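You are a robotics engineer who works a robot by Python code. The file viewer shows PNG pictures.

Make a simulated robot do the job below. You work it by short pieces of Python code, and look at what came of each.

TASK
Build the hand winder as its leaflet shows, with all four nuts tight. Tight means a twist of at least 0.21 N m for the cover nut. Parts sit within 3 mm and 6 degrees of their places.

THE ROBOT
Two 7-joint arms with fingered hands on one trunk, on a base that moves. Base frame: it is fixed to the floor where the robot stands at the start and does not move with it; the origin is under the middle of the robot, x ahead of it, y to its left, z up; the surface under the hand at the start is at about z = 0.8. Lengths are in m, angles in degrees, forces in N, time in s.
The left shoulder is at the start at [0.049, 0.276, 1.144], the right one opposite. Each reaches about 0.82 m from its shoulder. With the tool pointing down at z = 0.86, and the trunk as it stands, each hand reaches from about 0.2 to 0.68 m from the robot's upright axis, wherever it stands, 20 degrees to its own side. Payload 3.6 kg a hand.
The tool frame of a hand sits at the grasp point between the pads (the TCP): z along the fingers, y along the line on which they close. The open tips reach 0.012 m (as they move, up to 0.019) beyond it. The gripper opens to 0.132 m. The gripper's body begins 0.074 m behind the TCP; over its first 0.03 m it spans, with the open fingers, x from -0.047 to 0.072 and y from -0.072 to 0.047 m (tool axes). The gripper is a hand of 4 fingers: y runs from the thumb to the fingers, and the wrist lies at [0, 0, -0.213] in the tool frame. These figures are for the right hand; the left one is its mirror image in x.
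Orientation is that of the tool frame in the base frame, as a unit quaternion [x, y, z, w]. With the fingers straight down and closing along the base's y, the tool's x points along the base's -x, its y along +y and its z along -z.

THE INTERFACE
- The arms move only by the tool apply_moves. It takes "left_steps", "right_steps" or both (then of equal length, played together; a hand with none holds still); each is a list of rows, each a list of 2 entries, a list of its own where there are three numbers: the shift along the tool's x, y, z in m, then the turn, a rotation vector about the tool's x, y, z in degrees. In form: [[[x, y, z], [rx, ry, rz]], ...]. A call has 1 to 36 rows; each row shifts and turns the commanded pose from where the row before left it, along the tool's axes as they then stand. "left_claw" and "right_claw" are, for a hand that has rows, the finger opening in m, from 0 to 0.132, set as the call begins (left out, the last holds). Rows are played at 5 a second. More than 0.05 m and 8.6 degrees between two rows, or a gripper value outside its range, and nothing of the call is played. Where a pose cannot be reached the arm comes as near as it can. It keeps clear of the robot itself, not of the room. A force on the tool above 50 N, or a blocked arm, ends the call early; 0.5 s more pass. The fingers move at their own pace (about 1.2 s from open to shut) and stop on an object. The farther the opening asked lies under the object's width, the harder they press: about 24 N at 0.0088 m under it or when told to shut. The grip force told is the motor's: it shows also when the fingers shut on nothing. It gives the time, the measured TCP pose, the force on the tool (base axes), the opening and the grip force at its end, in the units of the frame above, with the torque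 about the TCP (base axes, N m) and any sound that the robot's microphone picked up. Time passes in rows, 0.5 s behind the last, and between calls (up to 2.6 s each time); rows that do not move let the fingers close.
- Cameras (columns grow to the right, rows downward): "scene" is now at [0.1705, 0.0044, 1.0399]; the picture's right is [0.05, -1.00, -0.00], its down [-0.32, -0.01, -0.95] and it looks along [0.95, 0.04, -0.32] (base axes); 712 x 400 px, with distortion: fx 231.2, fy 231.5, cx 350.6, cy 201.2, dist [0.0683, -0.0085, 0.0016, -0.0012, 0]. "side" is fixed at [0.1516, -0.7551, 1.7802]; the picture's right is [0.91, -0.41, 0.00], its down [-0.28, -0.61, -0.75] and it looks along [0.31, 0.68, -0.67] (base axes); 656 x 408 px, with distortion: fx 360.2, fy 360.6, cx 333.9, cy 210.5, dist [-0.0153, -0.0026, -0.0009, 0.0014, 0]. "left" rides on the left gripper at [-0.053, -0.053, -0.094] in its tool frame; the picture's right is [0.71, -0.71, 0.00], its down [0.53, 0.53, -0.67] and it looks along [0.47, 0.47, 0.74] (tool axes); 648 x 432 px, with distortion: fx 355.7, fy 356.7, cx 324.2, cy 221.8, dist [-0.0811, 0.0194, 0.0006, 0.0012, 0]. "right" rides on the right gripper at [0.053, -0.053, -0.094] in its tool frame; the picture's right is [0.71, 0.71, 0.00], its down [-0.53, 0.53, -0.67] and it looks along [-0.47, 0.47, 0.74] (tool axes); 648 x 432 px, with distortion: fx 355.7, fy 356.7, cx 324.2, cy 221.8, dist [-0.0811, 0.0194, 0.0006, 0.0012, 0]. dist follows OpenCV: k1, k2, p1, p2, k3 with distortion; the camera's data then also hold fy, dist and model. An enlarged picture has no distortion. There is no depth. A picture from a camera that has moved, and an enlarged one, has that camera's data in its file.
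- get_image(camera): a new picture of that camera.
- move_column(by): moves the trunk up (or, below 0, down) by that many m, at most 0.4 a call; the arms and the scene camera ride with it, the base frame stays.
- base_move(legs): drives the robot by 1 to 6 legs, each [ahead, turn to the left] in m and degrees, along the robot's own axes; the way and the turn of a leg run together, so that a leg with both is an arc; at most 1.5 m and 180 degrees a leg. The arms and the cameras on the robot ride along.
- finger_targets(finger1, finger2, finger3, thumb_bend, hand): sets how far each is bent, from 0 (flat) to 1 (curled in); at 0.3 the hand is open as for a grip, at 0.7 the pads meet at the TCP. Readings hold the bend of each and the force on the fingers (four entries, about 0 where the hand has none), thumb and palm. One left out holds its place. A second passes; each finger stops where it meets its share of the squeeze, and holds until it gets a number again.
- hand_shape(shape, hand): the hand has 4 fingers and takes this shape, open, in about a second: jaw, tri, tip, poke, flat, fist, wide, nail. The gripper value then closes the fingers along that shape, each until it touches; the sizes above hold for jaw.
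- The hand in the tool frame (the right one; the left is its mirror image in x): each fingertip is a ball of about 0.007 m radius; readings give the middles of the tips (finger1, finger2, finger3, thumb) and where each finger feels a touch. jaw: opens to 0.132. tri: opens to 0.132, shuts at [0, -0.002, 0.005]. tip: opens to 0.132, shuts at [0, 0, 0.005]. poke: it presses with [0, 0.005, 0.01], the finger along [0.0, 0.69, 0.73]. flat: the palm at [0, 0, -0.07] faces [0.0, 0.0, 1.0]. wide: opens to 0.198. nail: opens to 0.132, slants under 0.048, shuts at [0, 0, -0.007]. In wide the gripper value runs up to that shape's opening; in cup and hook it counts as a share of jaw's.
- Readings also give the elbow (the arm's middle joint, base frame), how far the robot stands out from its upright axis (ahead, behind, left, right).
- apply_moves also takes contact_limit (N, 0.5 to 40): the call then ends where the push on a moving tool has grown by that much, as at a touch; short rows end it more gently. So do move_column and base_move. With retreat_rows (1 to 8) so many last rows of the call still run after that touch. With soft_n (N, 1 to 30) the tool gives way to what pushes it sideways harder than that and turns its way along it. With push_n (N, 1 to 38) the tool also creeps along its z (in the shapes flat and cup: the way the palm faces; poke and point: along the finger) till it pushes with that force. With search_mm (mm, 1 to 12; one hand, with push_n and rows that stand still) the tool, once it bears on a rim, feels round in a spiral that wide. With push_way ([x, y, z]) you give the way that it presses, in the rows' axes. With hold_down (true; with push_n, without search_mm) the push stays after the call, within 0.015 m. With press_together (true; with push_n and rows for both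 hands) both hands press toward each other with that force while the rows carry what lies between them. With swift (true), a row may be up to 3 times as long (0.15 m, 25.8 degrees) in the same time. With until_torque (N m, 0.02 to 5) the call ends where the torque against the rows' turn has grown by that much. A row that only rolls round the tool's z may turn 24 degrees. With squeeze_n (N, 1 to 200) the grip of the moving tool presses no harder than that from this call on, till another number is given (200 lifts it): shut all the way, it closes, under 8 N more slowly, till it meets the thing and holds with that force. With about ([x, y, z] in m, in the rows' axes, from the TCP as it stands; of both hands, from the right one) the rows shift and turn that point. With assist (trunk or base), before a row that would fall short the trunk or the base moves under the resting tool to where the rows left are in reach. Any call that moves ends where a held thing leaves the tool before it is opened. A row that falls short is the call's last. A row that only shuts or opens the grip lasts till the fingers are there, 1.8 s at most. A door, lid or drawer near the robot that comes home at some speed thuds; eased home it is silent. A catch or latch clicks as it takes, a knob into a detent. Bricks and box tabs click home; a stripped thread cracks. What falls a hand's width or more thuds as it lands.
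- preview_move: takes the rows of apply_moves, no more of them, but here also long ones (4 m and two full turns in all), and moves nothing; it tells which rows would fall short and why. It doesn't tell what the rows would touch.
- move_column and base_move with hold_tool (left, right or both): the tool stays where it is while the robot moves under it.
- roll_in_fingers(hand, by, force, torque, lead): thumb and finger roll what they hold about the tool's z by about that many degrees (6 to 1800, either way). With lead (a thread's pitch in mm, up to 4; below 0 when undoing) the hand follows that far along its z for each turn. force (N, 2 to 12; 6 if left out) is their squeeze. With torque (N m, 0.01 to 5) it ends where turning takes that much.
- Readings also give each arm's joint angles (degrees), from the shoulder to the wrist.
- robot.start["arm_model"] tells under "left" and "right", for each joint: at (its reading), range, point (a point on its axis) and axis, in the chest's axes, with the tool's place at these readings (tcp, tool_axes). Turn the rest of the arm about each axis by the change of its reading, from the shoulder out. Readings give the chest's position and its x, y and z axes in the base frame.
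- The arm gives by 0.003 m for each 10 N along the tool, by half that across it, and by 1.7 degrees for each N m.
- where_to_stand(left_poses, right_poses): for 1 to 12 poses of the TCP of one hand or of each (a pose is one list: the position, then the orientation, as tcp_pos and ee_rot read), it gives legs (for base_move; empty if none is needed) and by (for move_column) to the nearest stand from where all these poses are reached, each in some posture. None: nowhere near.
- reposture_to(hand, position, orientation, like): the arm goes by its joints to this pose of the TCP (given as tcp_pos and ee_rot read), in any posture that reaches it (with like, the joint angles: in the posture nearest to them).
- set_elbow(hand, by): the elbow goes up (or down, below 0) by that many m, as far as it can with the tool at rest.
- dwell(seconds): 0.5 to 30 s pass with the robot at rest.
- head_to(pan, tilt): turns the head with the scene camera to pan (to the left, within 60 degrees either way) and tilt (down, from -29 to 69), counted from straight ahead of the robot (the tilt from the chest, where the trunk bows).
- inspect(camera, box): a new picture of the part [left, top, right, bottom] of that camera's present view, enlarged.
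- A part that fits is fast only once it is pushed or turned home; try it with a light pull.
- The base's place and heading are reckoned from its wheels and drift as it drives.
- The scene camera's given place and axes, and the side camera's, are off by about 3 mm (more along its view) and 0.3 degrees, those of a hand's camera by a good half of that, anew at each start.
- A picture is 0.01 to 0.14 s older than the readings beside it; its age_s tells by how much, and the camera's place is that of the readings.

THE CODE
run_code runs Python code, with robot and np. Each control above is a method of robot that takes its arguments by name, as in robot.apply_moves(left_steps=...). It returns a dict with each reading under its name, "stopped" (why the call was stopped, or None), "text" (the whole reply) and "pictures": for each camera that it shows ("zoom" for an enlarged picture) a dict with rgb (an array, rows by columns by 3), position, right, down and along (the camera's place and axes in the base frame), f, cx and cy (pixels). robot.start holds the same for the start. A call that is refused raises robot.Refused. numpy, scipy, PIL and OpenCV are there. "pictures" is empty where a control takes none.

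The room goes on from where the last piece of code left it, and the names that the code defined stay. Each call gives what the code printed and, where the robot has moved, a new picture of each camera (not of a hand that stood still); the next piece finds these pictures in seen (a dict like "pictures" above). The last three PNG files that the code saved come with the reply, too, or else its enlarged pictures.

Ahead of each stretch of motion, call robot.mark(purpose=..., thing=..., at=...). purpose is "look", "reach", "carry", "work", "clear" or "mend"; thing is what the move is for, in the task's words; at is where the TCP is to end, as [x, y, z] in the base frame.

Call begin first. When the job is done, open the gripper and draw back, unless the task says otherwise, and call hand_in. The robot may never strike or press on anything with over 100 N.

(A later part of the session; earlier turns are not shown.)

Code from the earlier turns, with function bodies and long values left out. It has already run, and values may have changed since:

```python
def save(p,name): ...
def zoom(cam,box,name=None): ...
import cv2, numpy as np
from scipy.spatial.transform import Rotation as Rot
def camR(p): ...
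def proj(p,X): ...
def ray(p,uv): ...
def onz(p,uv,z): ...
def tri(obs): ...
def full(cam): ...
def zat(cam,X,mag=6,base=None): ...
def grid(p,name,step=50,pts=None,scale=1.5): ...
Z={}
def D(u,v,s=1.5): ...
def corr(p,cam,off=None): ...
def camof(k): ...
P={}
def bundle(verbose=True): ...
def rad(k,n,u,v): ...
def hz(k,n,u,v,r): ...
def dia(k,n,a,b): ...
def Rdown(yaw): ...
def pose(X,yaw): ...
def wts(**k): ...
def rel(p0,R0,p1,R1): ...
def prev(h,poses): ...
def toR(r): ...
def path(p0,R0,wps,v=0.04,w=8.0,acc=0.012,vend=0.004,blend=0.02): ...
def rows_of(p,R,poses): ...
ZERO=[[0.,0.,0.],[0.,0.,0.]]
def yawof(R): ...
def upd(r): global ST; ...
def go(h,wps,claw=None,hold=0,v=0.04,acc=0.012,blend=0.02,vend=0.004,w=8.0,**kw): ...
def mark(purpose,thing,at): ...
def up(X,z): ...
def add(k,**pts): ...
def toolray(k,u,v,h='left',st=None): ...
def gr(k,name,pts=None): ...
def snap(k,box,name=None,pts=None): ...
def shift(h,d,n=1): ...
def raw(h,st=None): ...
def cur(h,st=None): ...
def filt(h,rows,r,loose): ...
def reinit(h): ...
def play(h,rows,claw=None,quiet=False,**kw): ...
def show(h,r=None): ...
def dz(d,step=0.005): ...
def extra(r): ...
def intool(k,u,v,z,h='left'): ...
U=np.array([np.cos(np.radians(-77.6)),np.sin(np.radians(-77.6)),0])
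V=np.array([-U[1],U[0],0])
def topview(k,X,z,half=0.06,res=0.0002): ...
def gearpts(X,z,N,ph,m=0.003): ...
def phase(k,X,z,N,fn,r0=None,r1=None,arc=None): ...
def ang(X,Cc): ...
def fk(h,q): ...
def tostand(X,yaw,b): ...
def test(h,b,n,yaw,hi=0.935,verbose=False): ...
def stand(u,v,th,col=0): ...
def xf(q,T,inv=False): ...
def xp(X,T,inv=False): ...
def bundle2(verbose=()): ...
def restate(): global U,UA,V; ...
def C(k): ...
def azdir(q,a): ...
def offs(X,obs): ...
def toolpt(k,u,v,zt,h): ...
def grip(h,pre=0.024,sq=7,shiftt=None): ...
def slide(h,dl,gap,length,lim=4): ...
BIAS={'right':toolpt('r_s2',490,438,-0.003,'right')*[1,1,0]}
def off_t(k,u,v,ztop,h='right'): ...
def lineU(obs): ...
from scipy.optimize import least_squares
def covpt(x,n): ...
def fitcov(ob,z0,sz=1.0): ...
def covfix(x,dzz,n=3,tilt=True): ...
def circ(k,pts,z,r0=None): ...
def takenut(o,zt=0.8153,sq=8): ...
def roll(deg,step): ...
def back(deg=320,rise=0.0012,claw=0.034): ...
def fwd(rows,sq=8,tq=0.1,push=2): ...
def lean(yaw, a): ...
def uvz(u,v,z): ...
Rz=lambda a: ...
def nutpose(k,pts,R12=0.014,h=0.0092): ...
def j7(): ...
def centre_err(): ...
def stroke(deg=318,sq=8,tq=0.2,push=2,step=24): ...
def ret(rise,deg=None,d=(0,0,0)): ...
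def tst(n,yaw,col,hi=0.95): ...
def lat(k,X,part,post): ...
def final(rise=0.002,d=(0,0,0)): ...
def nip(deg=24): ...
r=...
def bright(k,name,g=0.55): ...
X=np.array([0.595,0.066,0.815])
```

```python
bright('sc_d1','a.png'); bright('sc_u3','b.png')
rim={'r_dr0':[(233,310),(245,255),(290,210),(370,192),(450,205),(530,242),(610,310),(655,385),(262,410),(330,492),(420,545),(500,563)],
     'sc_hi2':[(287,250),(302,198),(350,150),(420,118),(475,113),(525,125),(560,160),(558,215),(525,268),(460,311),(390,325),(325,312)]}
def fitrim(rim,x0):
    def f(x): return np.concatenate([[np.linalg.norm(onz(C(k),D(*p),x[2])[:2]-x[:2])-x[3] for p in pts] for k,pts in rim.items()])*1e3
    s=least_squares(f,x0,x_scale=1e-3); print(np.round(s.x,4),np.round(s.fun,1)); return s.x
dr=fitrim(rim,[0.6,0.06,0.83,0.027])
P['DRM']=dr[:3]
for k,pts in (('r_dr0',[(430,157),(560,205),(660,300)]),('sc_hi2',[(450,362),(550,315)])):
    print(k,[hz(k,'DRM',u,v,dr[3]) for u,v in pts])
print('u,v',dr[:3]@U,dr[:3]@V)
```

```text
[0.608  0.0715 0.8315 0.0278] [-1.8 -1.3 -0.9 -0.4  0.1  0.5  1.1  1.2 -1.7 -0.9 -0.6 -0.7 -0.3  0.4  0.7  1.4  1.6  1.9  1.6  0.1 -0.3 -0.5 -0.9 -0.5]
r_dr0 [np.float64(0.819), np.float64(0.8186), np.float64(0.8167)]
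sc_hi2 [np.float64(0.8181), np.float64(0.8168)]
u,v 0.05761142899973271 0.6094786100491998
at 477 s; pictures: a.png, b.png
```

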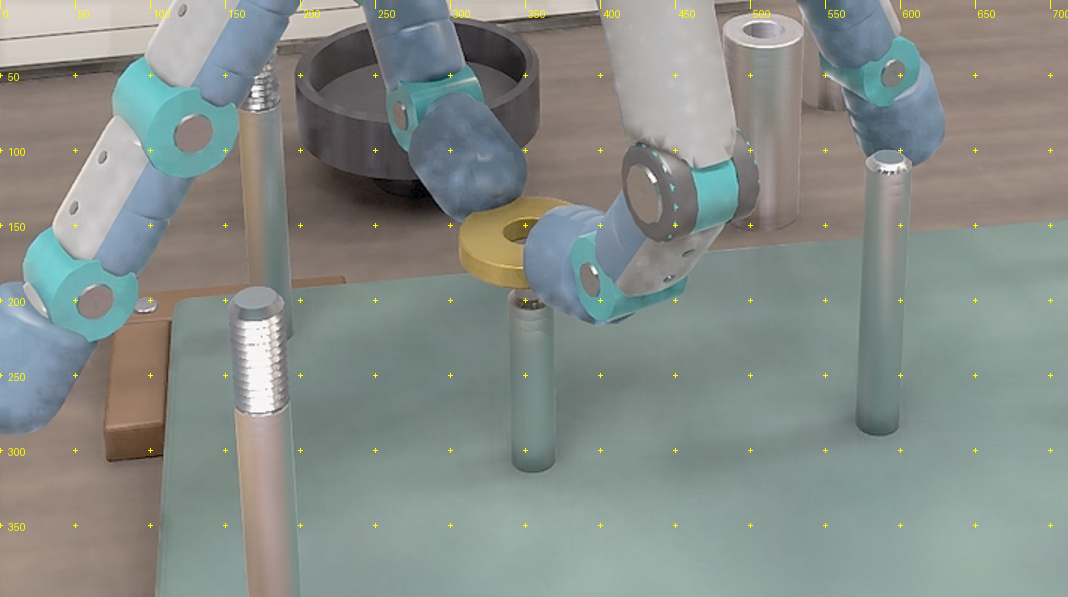

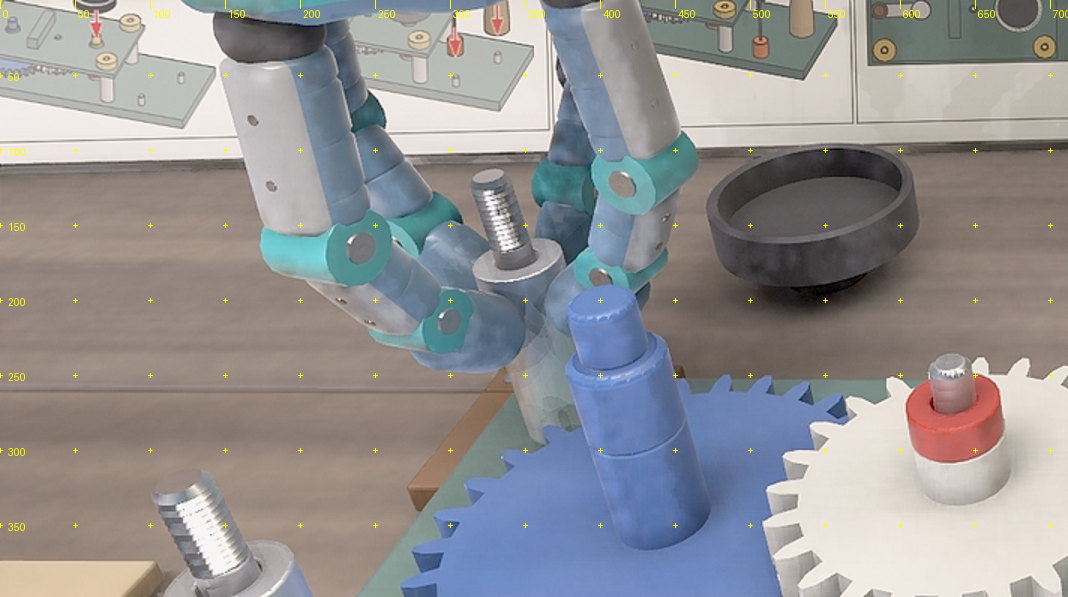

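```python
rim['sc_u3']=[(707,212),(722,180),(780,152),(840,143),(895,153),(915,180),(895,210),(840,235),(780,243),(725,233)]
rim['sc_d1']=[(295,75),(315,45),(480,22),(525,40),(539,65),(520,95),(310,100),(350,118)]
dr=fitrim(rim,dr); P['DRM']=dr[:3]
for k,pts in (('r_dr0',[(430,157),(560,205),(660,300)]),('sc_hi2',[(450,362),(550,315)]),('sc_u3',[(800,286),(850,276)])):
    print(k,[hz(k,'DRM',u,v,dr[3]) for u,v in pts])
print('hub',rad('sc_u3','DRM',791,287),[hz('sc_u3','DRM',825,294,r_) for r_ in (0.009,0.0105)])
print('u,v',dr[:3]@U,dr[:3]@V, 'PFL',P['PFL']@U,P['PFL']@V)
# leaflet plane: bottom edge and a point higher up
a=onz(C('sc_hi2'),D(300,95),0.803); print('leaflet foot v',a@V)
print(P.keys())
for nm,o in (('corner9',[('sc_l10',(1050,465)),('sc_hi3',(253,193))]),('fromabove TL',[('sc_l10',(580,196)),('sc_hi3',(3,122))]),('fromabove TR',[('sc_l10',(988,189)),('sc_hi3',(186,83))])):
    X,e=tri([(C(k),D(*p)) for k,p in o]); print(nm,X@U,X@V,X[2],e)
```

```text
[0.6103 0.0727 0.8287 0.0283] [-1.9 -1.3 -0.8 -0.2  0.3  0.9  1.4  1.5 -1.9 -1.1 -0.8 -0.8 -0.1  0.5  0.8  1.3  1.3  1.4  0.9 -0.7 -1.1 -1.1 -1.2 -0.6 -0.3 -0.1 -0.1  0.6  1.1  0.9  0.5
 -0.1 -0.4 -0.1  0.1 -0.1 -0.3  0.  -0.   0.4  0.3  0.7]
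r_dr0 [np.float64(0.8153), np.float64(0.8149), np.float64(0.813)]
sc_hi2 [np.float64(0.8157), np.float64(0.8147)]
sc_u3 [np.float64(0.8149), np.float64(0.8152)]
hub (np.float64(10.55), np.float64(0.7983)) [np.float64(0.799), np.float64(0.8)]
u,v 0.05686806246459633 0.6119810717616153 PFL 0.021721922004993684 0.527163682267616
leaflet foot v 0.6835485715089504
dict_keys(['PNL', 'PFL', 'A1', 'A2', 'A3', 'PNR', 'PFR', 'K1', 'K2', 'W1', 'W2', 'W3', 'RED', 'GW', 'GB', 'GY', 'BC', 'S1', 'S2', 'S3', 'S4', 'N1', 'N2', 'N3', 'N4', 'HNL', 'HFL', 'HNR', 'HFR', 'H1', 'H3', 'CONE', 'CRK', 'CRH', 'GUI', 'RNR', 'RFR', 'RNL', 'DRM'])
corner9 0.15536218365914595 0.6879649696801182 0.8075100514728769 [np.float64(0.4), np.float64(0.4)]
fromabove TL 0.049096499273733114 0.7201528274426393 0.85872034190204 [np.float64(0.5), np.float64(0.5)]
fromabove TR 0.1408586154631834 0.7188917394826417 0.8610092725665073 [np.float64(0.0), np.float64(0.0)]
at 477 s; pictures: none, as the robot has not moved
```

```python
p0,R0=cur('right'); y0=yawof(R0)%360
Dg=P['DRM']+np.array([0.0008,-0.0008,0])
W=[(up(p0+(Dg-p0)*0.3,0.91),y0-15),(up(Dg,0.895),57),(up(Dg,0.85),57)]
t=prev('right',[(up(p0,0.90),y0)]+W+[(up(Dg,0.826),57),(up(Dg,0.93),70),(up(P['A3'],0.93),102),(up(P['A3'],0.893),102)]); print(t)
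if t.startswith('every'):
    mark('clear','nut',up(p0,0.90))
    play('right',[ZERO]+shift('right',[0,0,0.019],2),claw=0.04,quiet=True)
    mark('reach','drum',up(Dg,0.8265))
    r=go('right',W,claw=0.072,blend=0.015,v=0.03,hold=1)
    snap('r_dr1',[200,60,450,280]); bright('r_dr1','a.png')
```

```text
right hand would fall short: row 4, 5, 6 (row 4: the arm is stretched; short by 0.021 m and 0.0 degrees; another posture of the arm reaches the last pose; with assist the robot looks for a place from which the rows are in reach)
right fingertips at the last pose, as now bent (base frame): [[0.51, -0.096, 0.889], [0.491, -0.082, 0.889], [0.503, -0.062, 0.888], [0.523, -0.076, 0.889]]
at 477 s; pictures: scene, side
```

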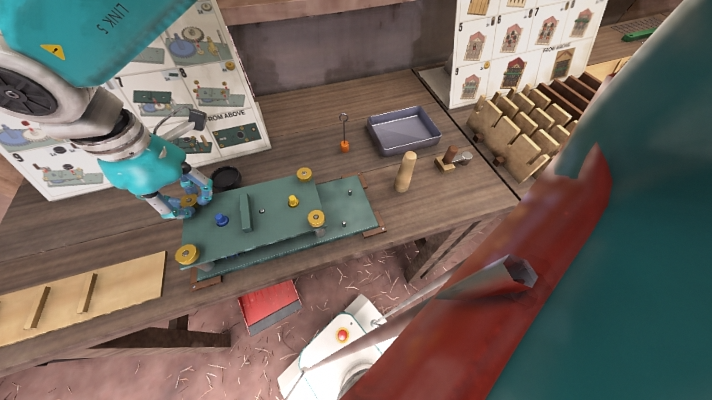

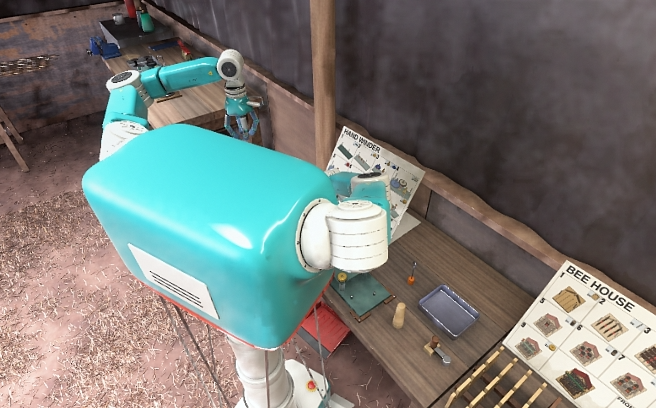

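```python
gr('sc_lo4','a.png',pts=[P['CRK'],P['CRH'],up(P['CRH'],0.801)])
snap('sc_ck1',[425,138,485,178],'b.png',pts=[P['CRK'],P['CRH']])
Z['sd_ck1']=zat('side',P['CRH']+[0,0.02,0],10); gr('sd_ck1','c.png',pts=[P['CRK'],P['CRH']])
az=np.degrees(np.arctan2(*(P['CRK']-P['CRH'])[[1,0]])); print('arm azimuth',az,np.linalg.norm((P['CRK']-P['CRH'])[:2]))
for col in (-0.05,-0.07,-0.09,-0.11):
    dc=np.array([0,0,-col])
    a=prev('right',[(up(p0,0.91)+dc,y0),(up(Dg,0.895)+dc,57),(up(Dg,0.824)+dc,57)]).split('\n')[0]
    out=[a[:100]]
    for y in (57,147,237,327):
        b=prev('right',[(up(p0,0.93)+dc,y0),(up(P['A3'],0.94)+dc,(y0+y)/2),(up(P['CRH'],0.95)+dc,y),(up(P['CRH'],0.815)+dc,y)]).split('\n')[0]; out.append((y,'ok' if b.startswith('every') else b[29:110]))
    print(col,out)
```

```text
arm azimuth 101.61198436771903 0.04923369243761276
-0.05 ['every row is in reach', (57, 'ok'), (147, 'ok'), (237, 'ok'), (327, 'ok')]
-0.07 ['every row is in reach', (57, 'ok'), (147, 'ok'), (237, 'ok'), (327, 'ok')]
-0.09 ['every row is in reach', (57, 'ok'), (147, 'ok'), (237, 'ok'), (327, 'ok')]
-0.11 ['every row is in reach', (57, 'ok'), (147, 'ok'), (237, 'ok'), (327, 'ok')]
at 477 s; pictures: scene, side, a.png, b.png, c.png
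```

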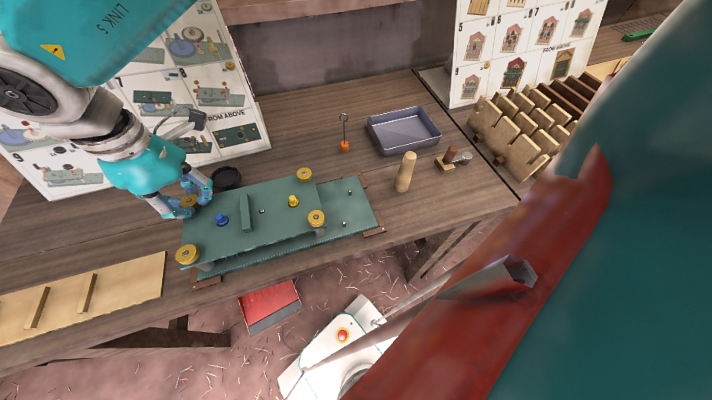

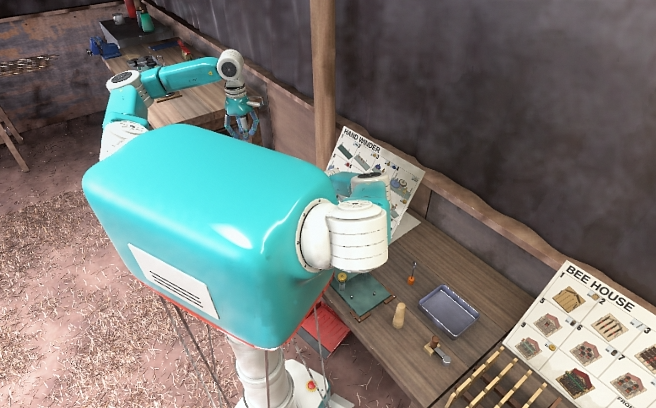

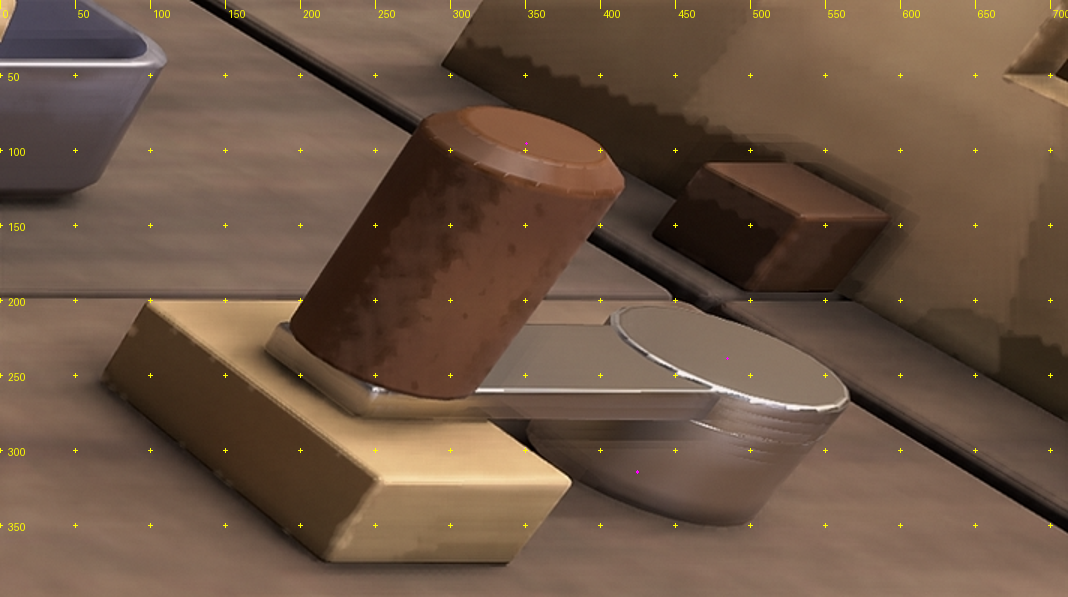

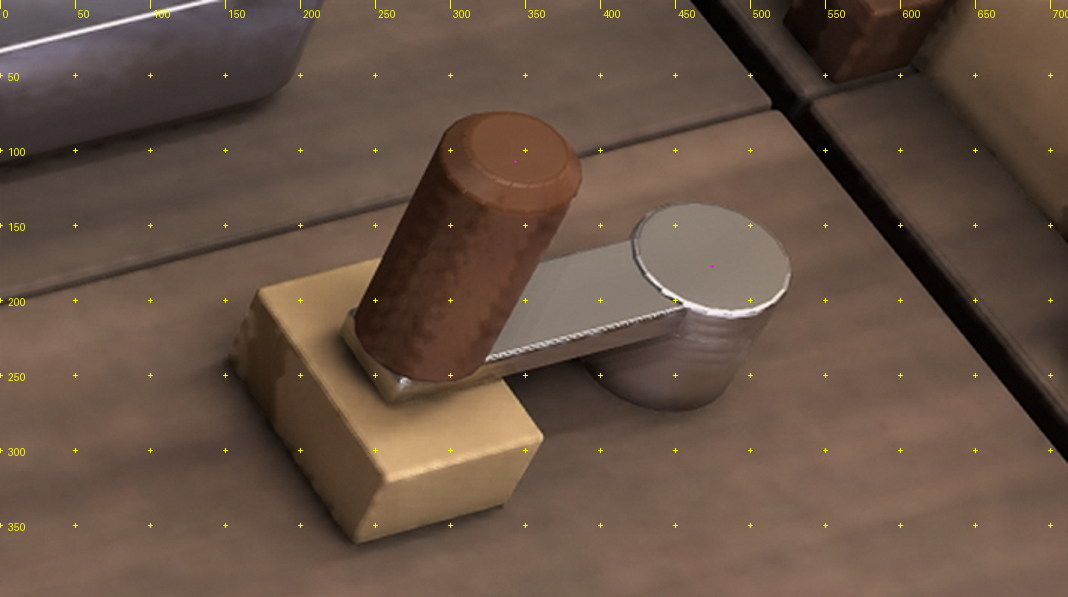

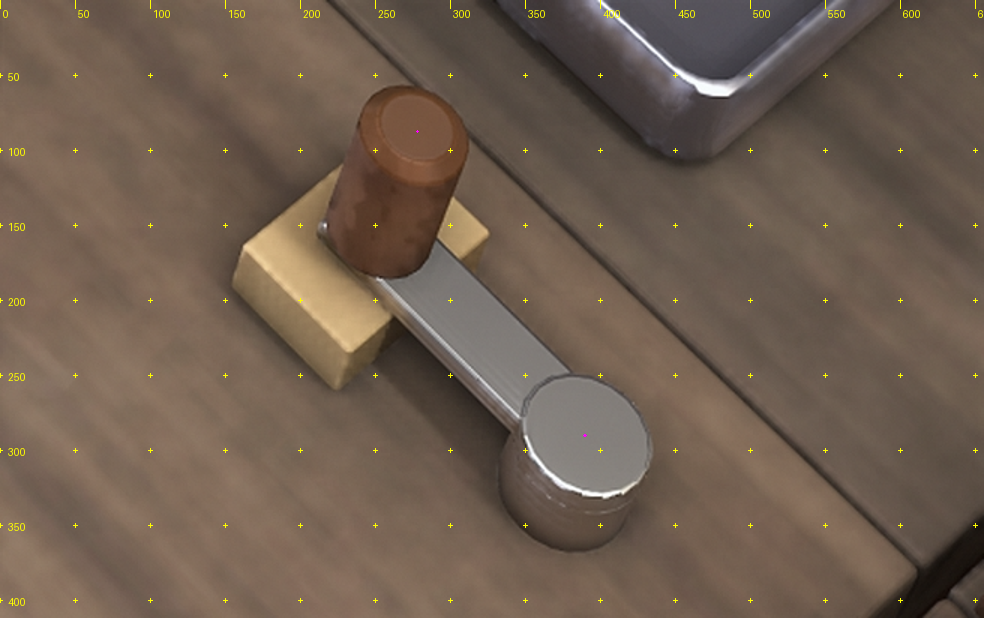

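```python
mark('clear','nut',up(p0,0.90))
play('right',[ZERO]+shift('right',[0,0,0.019],2),claw=0.04,quiet=True)
mark('reach','drum',up(Dg,0.8265))
r=go('right',[(up(p0+(Dg-p0)*0.3,0.922),y0-12),(up(Dg,0.932),57)],claw=0.072,blend=0.015,v=0.03)
r=upd(robot.move_column(by=-0.08)); print(r['stopped']); reinit('right'); reinit('left'); show('right')
snap('r_dr1',[200,60,450,280]); bright('r_dr1','a.png')
Z['sc_dr1']=zat('scene',up(P['DRM'],0.84),5); gr('sc_dr1','b.png',pts=[P['DRM']])
```

```text
right t 480.4 read [0.6119 0.0725 0.9337] est [0.6112 0.072  0.9325] yaw 57.0 zax [ 0.0027 -0.0008] F [0.1, -0.5, 0.2] M [0.0, 0.02, 0.0] w 0.0715 grip 0.1 stopped: None
   tips [[0.0419, 0.0001, 0.005], [0.0, 0.0423, 0.004], [-0.0424, 0.0002, 0.0049], [0.0002, -0.0431, 0.0049]] ff [0.1, 0.0, 0.1, 0.1, 0.0, 0.0] q [73.1, 9.2, -88.7, 43.9, -93.5, 67.1, 119.4]
None
right t 481.9 read [0.6116 0.0709 0.8517] est [0.6116 0.0709 0.8517] yaw 57.1 zax [ 0.0027 -0.0008] F [1.2, 0.8, 0.2] M [-0.01, 0.0, -0.01] w 0.0715 grip 0.1 stopped: None
   tips [[0.0419, 0.0001, 0.005], [0.0, 0.0423, 0.004], [-0.0424, 0.0002, 0.0049], [0.0002, -0.0431, 0.0049]] ff [0.0, 0.0, 0.0, 0.0, 0.0, 0.1] q [73.9, 9.5, -90.3, 44.4, -92.0, 66.3, 119.6]
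at 482 s; pictures: scene, right, left, side, a.png, b.png
```

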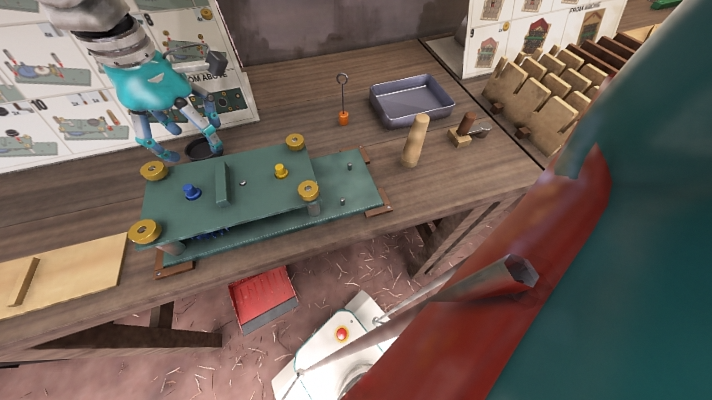

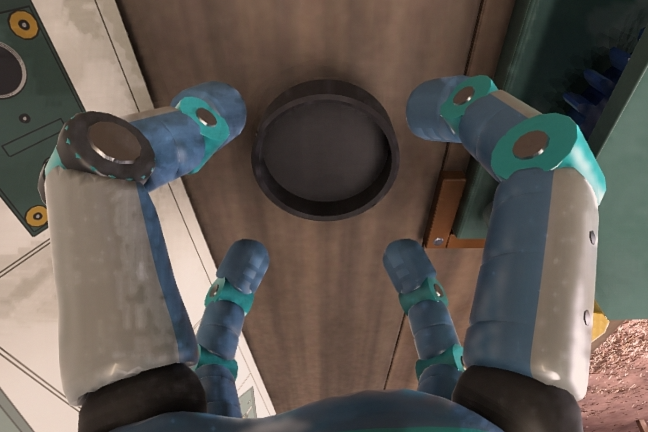

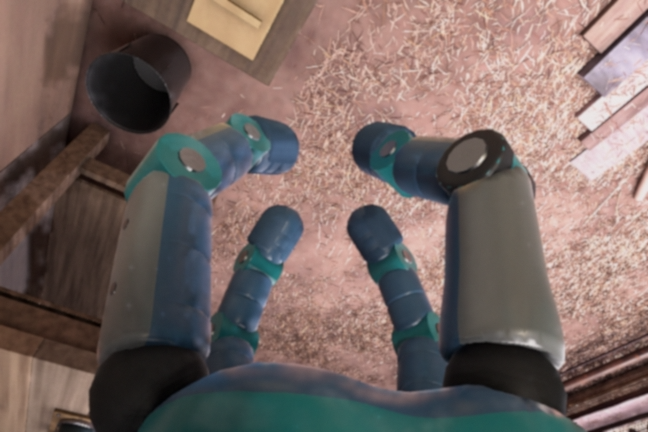

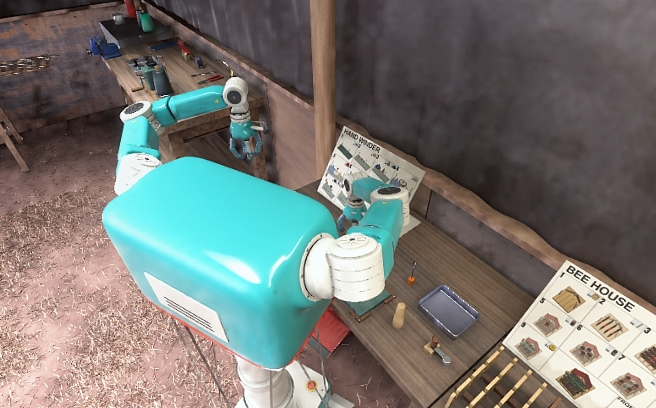

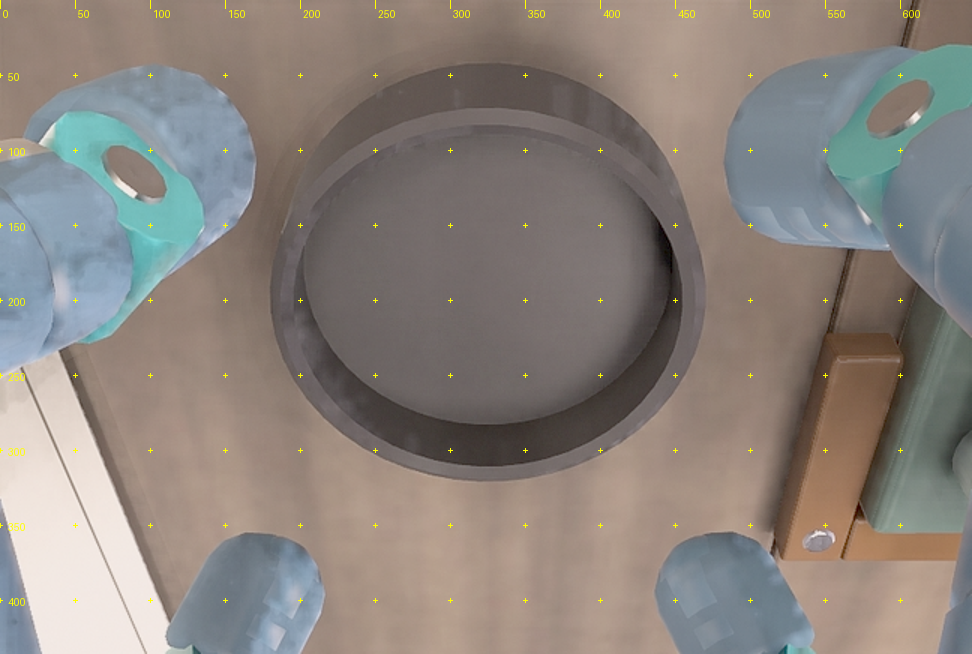

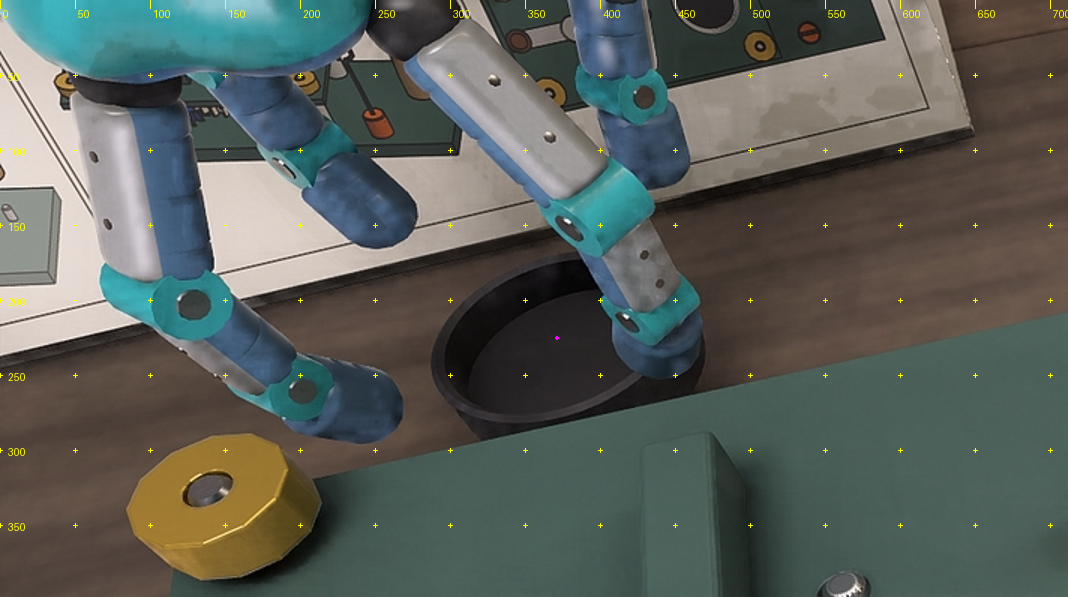

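```python
def tcirc(k,pts,zt):
    X=np.array([toolpt(k,u,v,zt,'right')[:2]-BIAS['right'][:2] for u,v in pts]); s=least_squares(lambda x:np.linalg.norm(X-x[:2],axis=1)-x[2],[0,0,0.02]); return s.x,np.abs(s.fun).max()
pts=[(271,290),(284,228),(335,160),(410,119),(490,107),(570,121),(645,165),(695,232),(706,295),(688,362),(640,428),(565,470),(490,481),(410,468),(335,425),(287,362)]
for zt in (0.020,0.022,0.024,0.026): print(zt,np.round(tcirc('r_dr1',pts,zt)[0]*1e3,2),round(tcirc('r_dr1',pts,zt)[1]*1e3,2))
o,_=tcirc('r_dr1',pts,0.023)
p,R=cur('right'); q=up(p+R.apply([o[0],o[1],0]),0.8262); print(q)
print(prev('right',[(q,R)]).split('\n')[0])
go('right',[(up(q,p[2]-0.008),R),(q,R)],claw=0.064,v=0.012,blend=0.006,quiet=True)
r=play('right',[ZERO]*4,claw=0,squeeze_n=10); print(r['right_touch'])
snap('r_dr2',[200,90,450,310]); bright('r_dr2','a.png')
```

```text
0.02 [ 1.31 -1.45 27.35] 0.35
0.022 [ 0.39 -0.53 27.84] 0.36
0.024 [-0.52  0.4  28.33] 0.37
0.026 [-1.43  1.33 28.82] 0.37
[0.6117 0.0709 0.8262]
every row is in reach
right t 484.3 read [0.6112 0.0703 0.8259] est [0.6112 0.071  0.8263] yaw 57.0 zax [ 0.001  -0.0018] F [0.2, 0.2, -0.1] M [0.03, 0.03, 0.01] w 0.0514 grip 10.2 stopped: None
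   tips [[0.032, -0.0004, 0.0046], [-0.0009, 0.032, 0.005], [-0.0326, 0.0002, 0.0052], [0.0, -0.0315, 0.0046]] ff [7.9, 8.8, 8.4, 0.0, 9.0, 0.0] q [71.4, 5.8, -90.6, 37.2, -92.0, 64.5, 115.8]
[[0.0278, 0.0006, 0.0051], [-0.0002, 0.028, 0.0064], [-0.028, -0.0009, 0.0046], [0.0002, -0.0273, 0.0072]]
at 484 s; pictures: scene, right, side, a.png
```

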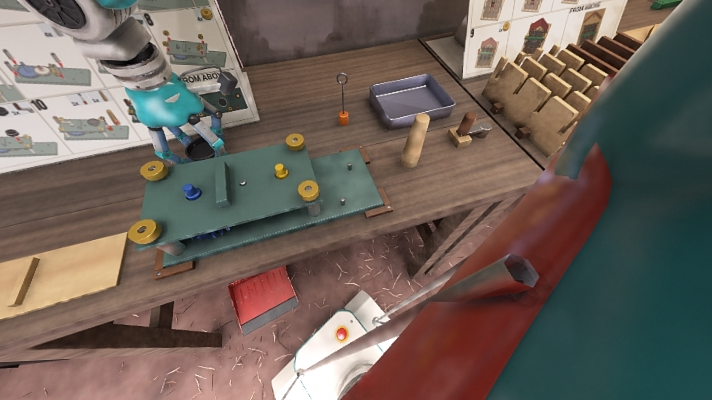

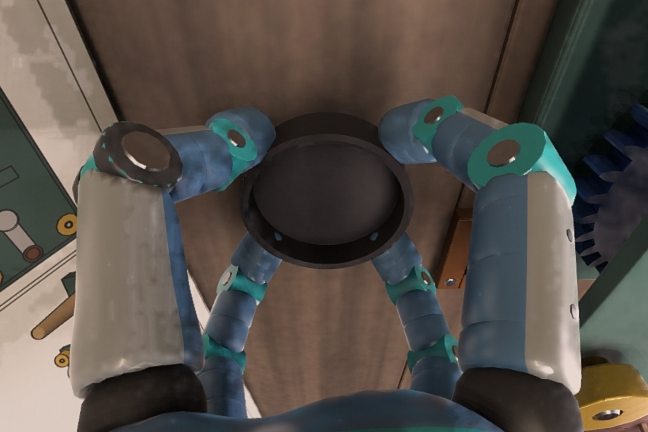

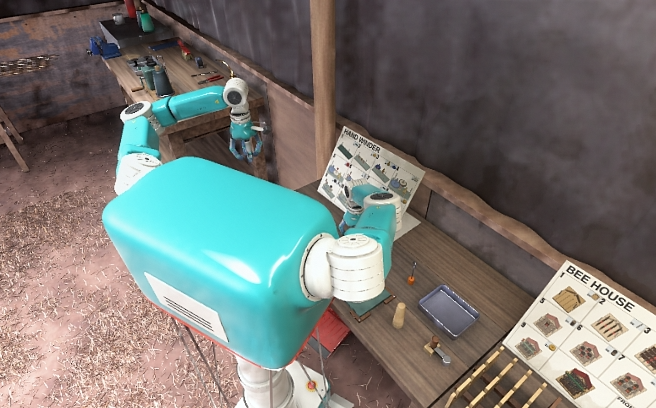

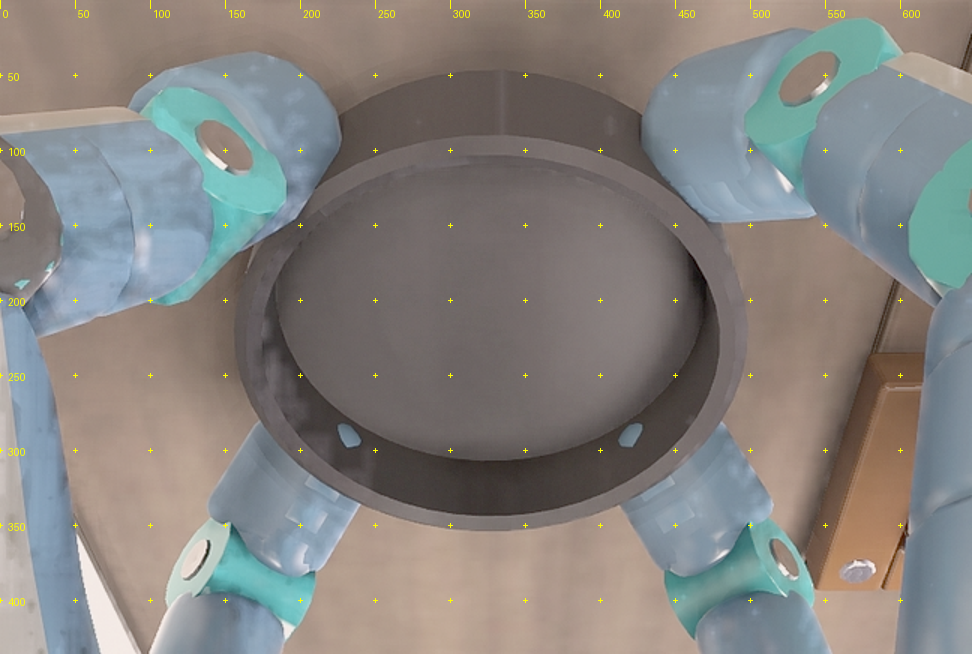

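```python
snap('sc_a3',[245,125,345,205],'a.png',pts=[up(P['A3'],0.882),up(P['PFR'],0.8815),up(P['PNR'],0.8815),up(P['A2'],0.868)])
p0,R0=cur('right'); TA=P['A3']+np.array([0.0011,-0.0009,0])
W=[(up(p0,0.85),57),(up(p0+(TA-p0)*0.1,0.915),66),(up(p0+(TA-p0)*0.5,0.932),85),(up(TA,0.928),102),(up(TA,0.914),102)]
t=prev('right',W+[(up(TA,0.89),102)]); print(t)
mark('carry','drum',up(TA,0.894))
r=go('right',W,blend=0.02,v=0.03,hold=1)
snap('sc_a3b',[225,110,345,205]); bright('sc_a3b','b.png',0.7)
snap('r_a3',[0,0,648,432]); gr('r_a3','c.png',pts=[up(P['A3'],0.882),up(P['PFR'],0.8815),up(P['PNR'],0.8815),up(P['A2'],0.868),up(P['A1'],0.882),up(P['PNL'],0.8815),up(P['PFL'],0.8815)])
```

```text
every row is in reach
right fingertips at the last pose, as now bent (base frame): [[0.514, -0.11, 0.885], [0.476, -0.085, 0.885], [0.501, -0.048, 0.885], [0.538, -0.073, 0.885]]
right t 487.1 read [ 0.5071 -0.0784  0.9125] est [ 0.5077 -0.0792  0.9133] yaw 101.6 zax [-0.0072  0.0007] F [-0.1, 0.3, -0.2] M [0.01, 0.0, 0.0] w 0.0513 grip 9.8 stopped: None
   tips [[0.032, -0.0004, 0.0046], [-0.0009, 0.032, 0.005], [-0.0326, 0.0002, 0.0052], [0.0, -0.0315, 0.0046]] ff [8.0, 8.8, 8.5, 0.0, 9.0, 0.1] q [77.6, 38.0, -96.1, 111.6, -105.4, 67.2, 117.1]
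at 487 s; pictures: scene, right, side, a.png, b.png, c.png
```

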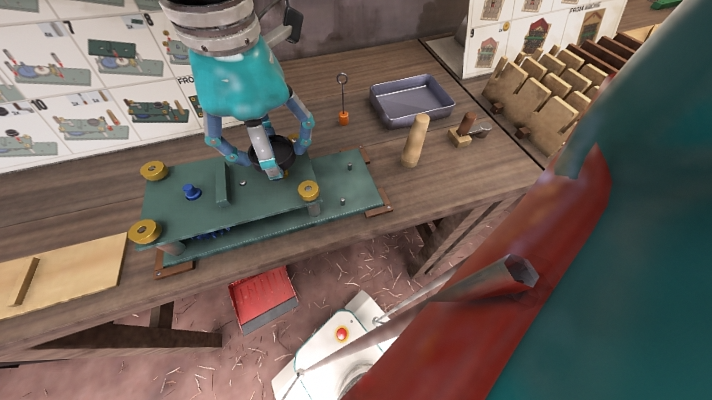

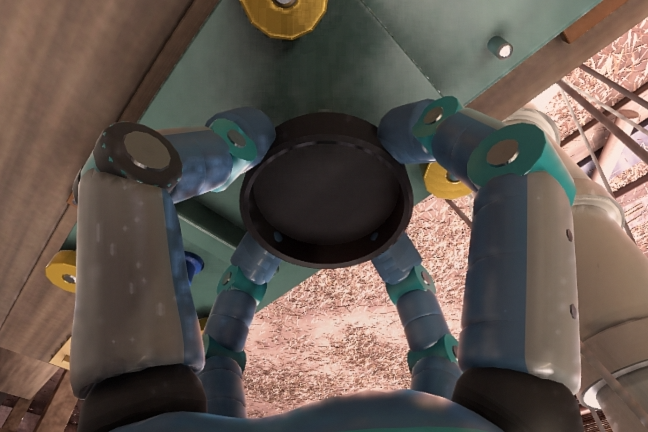

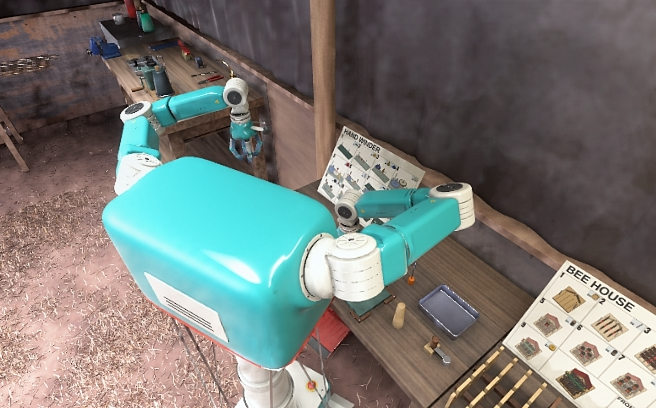

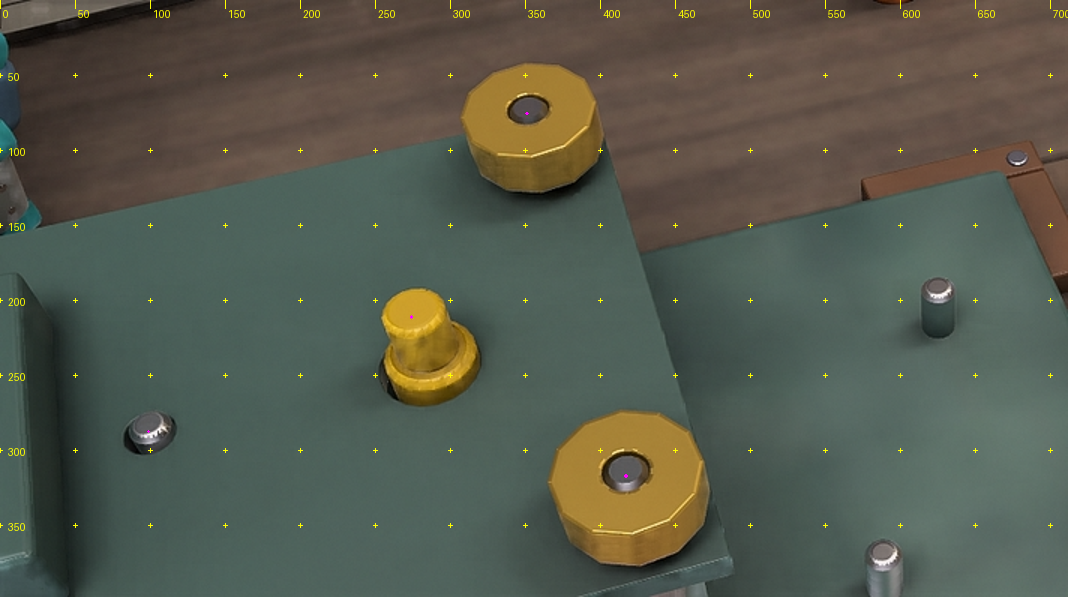

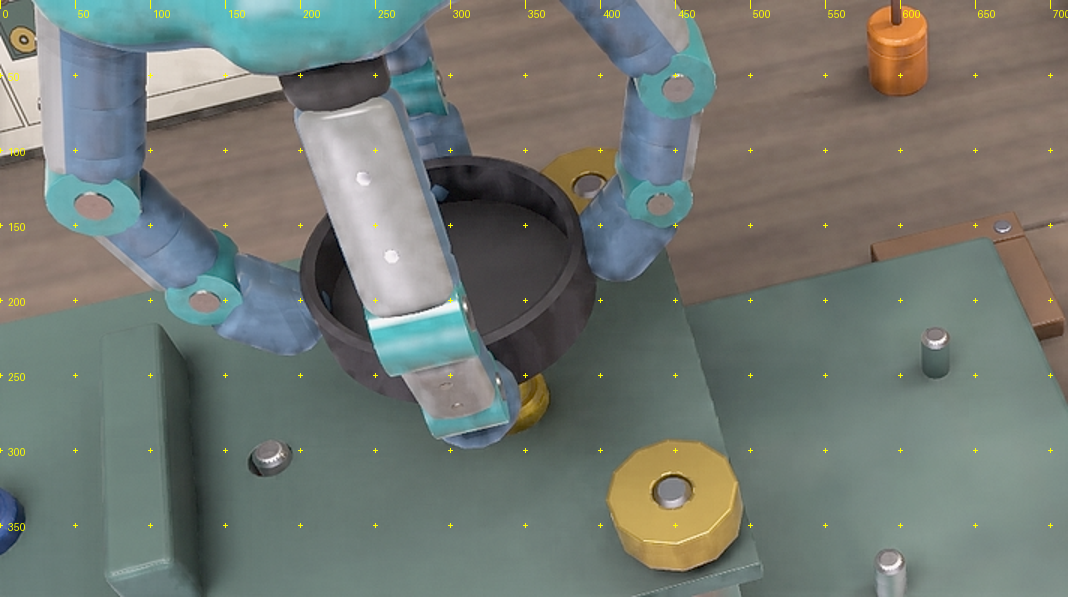

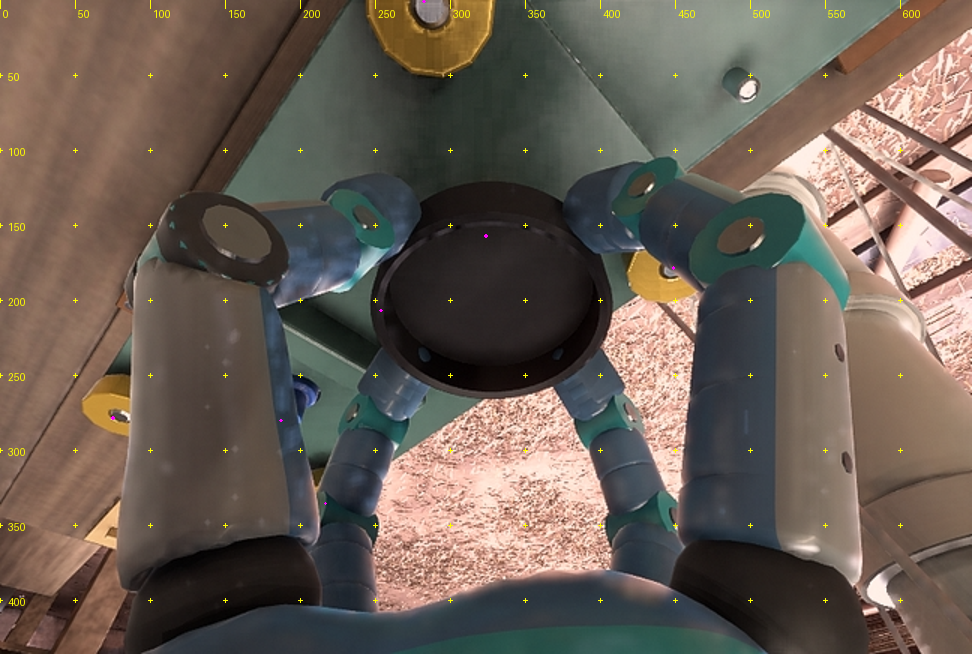

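```python
snap('r_a31',[240,0,330,60],'a.png',pts=[up(P['PFR'],0.8815)])
snap('r_a32',[410,20,540,210],'b.png',pts=[up(P['PNR'],0.8815),P['K1']])
snap('r_a33',[30,235,135,305],'c.png',pts=[up(P['PFL'],0.8815)])
snap('r_a34',[200,90,450,310])
```

```text
at 487 s; pictures: a.png, b.png, c.png
```

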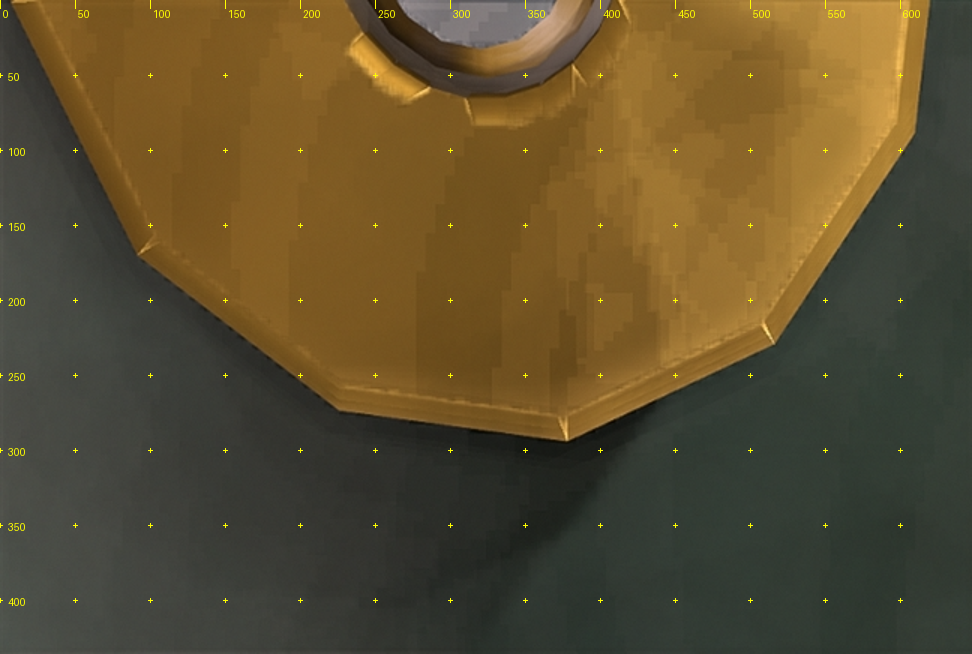

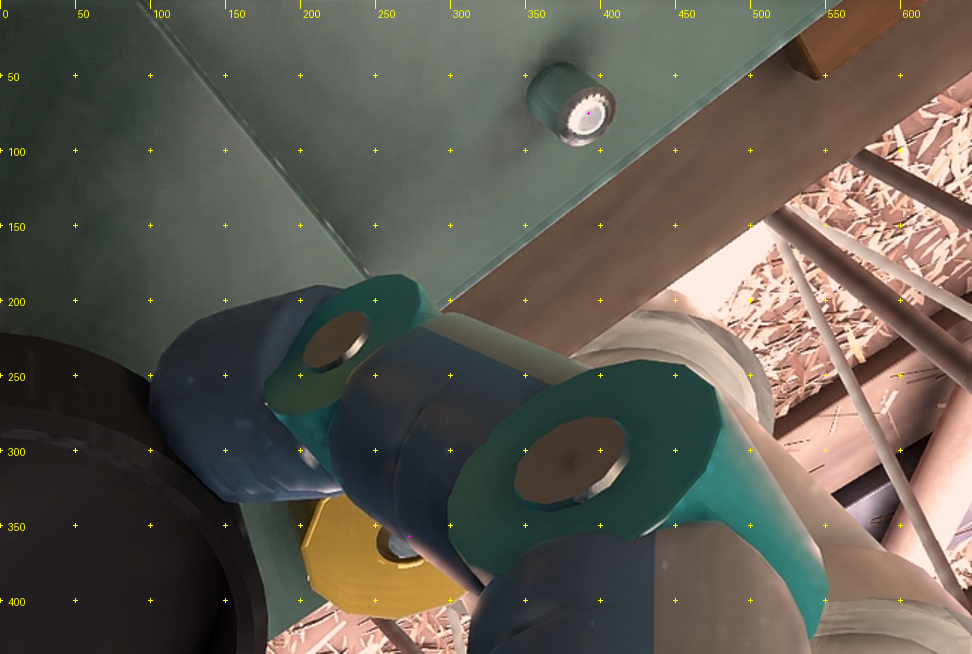

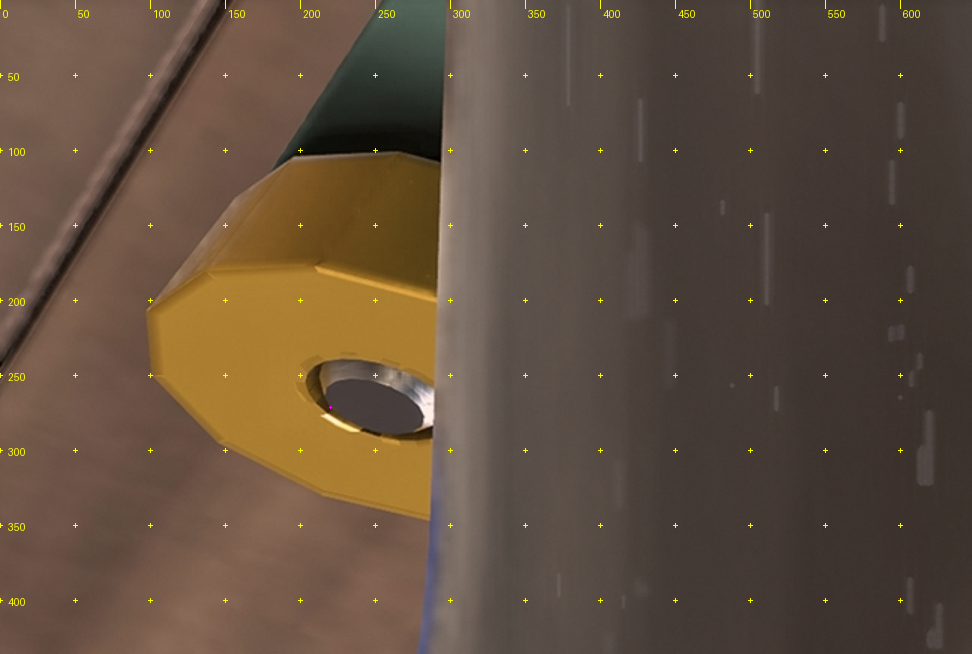

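```python
bright('r_a34','a.png',0.45)
q=C('sc_a3')
L={'PFR':onz(q,D(528,109),0.8818),'PNR':onz(q,D(625,470),0.8818),'A3':onz(q,D(413,310),0.882),'A2':onz(q,D(149,424),0.8685),'K1':onz(q,D(883,552),0.8286),'K2':onz(q,D(937,287),0.8286)}
for k,v in L.items(): print(k,np.round((v-P[k])[:2]*1e3,2))
def moved(q,x):
    Rr=Rot.from_rotvec(x[3:6]); q=dict(q); q['position']=np.array(q['position'])+x[:3]
    for a in('right','down','along'): q[a]=Rr.apply(q[a])
    return q
def refit(obs,circs=(),sp=0.0012,sr=0.5):
    def f(x):
        o=[]
        for k,X,uv,s in obs:
            q=moved(C(k),x); oo,d=ray(q,D(*uv)); e=np.cross(X-oo,d); o+=list(e*1e3/s)
        for k,X,r_,pts,s in circs:
            q=moved(C(k),x); o+=[(np.linalg.norm((onz(q,D(*p),X[2])-X)[:2])-r_)*1e3/s for p in pts]
        return np.r_[o,x[:3]/sp,np.degrees(x[3:])/sr]
    s=least_squares(f,np.zeros(6),x_scale=1e-3); print('cam shift mm',np.round(s.x[:3]*1e3,2),'deg',np.round(np.degrees(s.x[3:]),2),'res',np.round(s.fun[:-6],1)); return s.x
dL=np.mean([(L[k]-P[k])*[1,1,0] for k in('PFR','PNR')],0)
xh=refit([('r_a32',L['PNR'],(407,540),0.5),('r_a33',up(P['PFL']+dL,0.8818),(375,406),0.6),('r_a32',L['K1'],(588,116),0.6)],[('r_a31',up(L['PFR'],0.881),0.014,[(138,254),(339,410),(568,440),(775,344),(915,133),(12,0)],0.3)])
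xs=refit([('sc_a3b',L[k],uv,0.25) for k,uv in (('PFR',(589,185)),('PNR',(672,491)),('A2',(269,451)),('K1',(890,559)),('K2',(935,336)))],sp=0.003)
```

```text
PFR [ 0.74 -0.35]
PNR [1.04 0.06]
A3 [ 1.62 -0.33]
A2 [ 1.28 -0.18]
K1 [ 1.12 -0.12]
K2 [1.18 0.03]
cam shift mm [ 1.88 -0.22  1.54] deg [ 0.06 -0.21 -0.12] res [ 0.8 -0.2 -0.6 -0.2  0.2  0.4  0.2 -0.5  0.  -0.1  0.  -0.   0.2  0.3 -0.2]
cam shift mm [ 0.39  0.63 -0.18] deg [-0.07  0.01 -0.05] res [ 0.3 -0.1  0.3 -0.1  0.5  0.   0.  -0.4 -0.1 -0.4 -0.5 -0.2  0.   0.5 -0. ]
at 487 s; pictures: a.png
```

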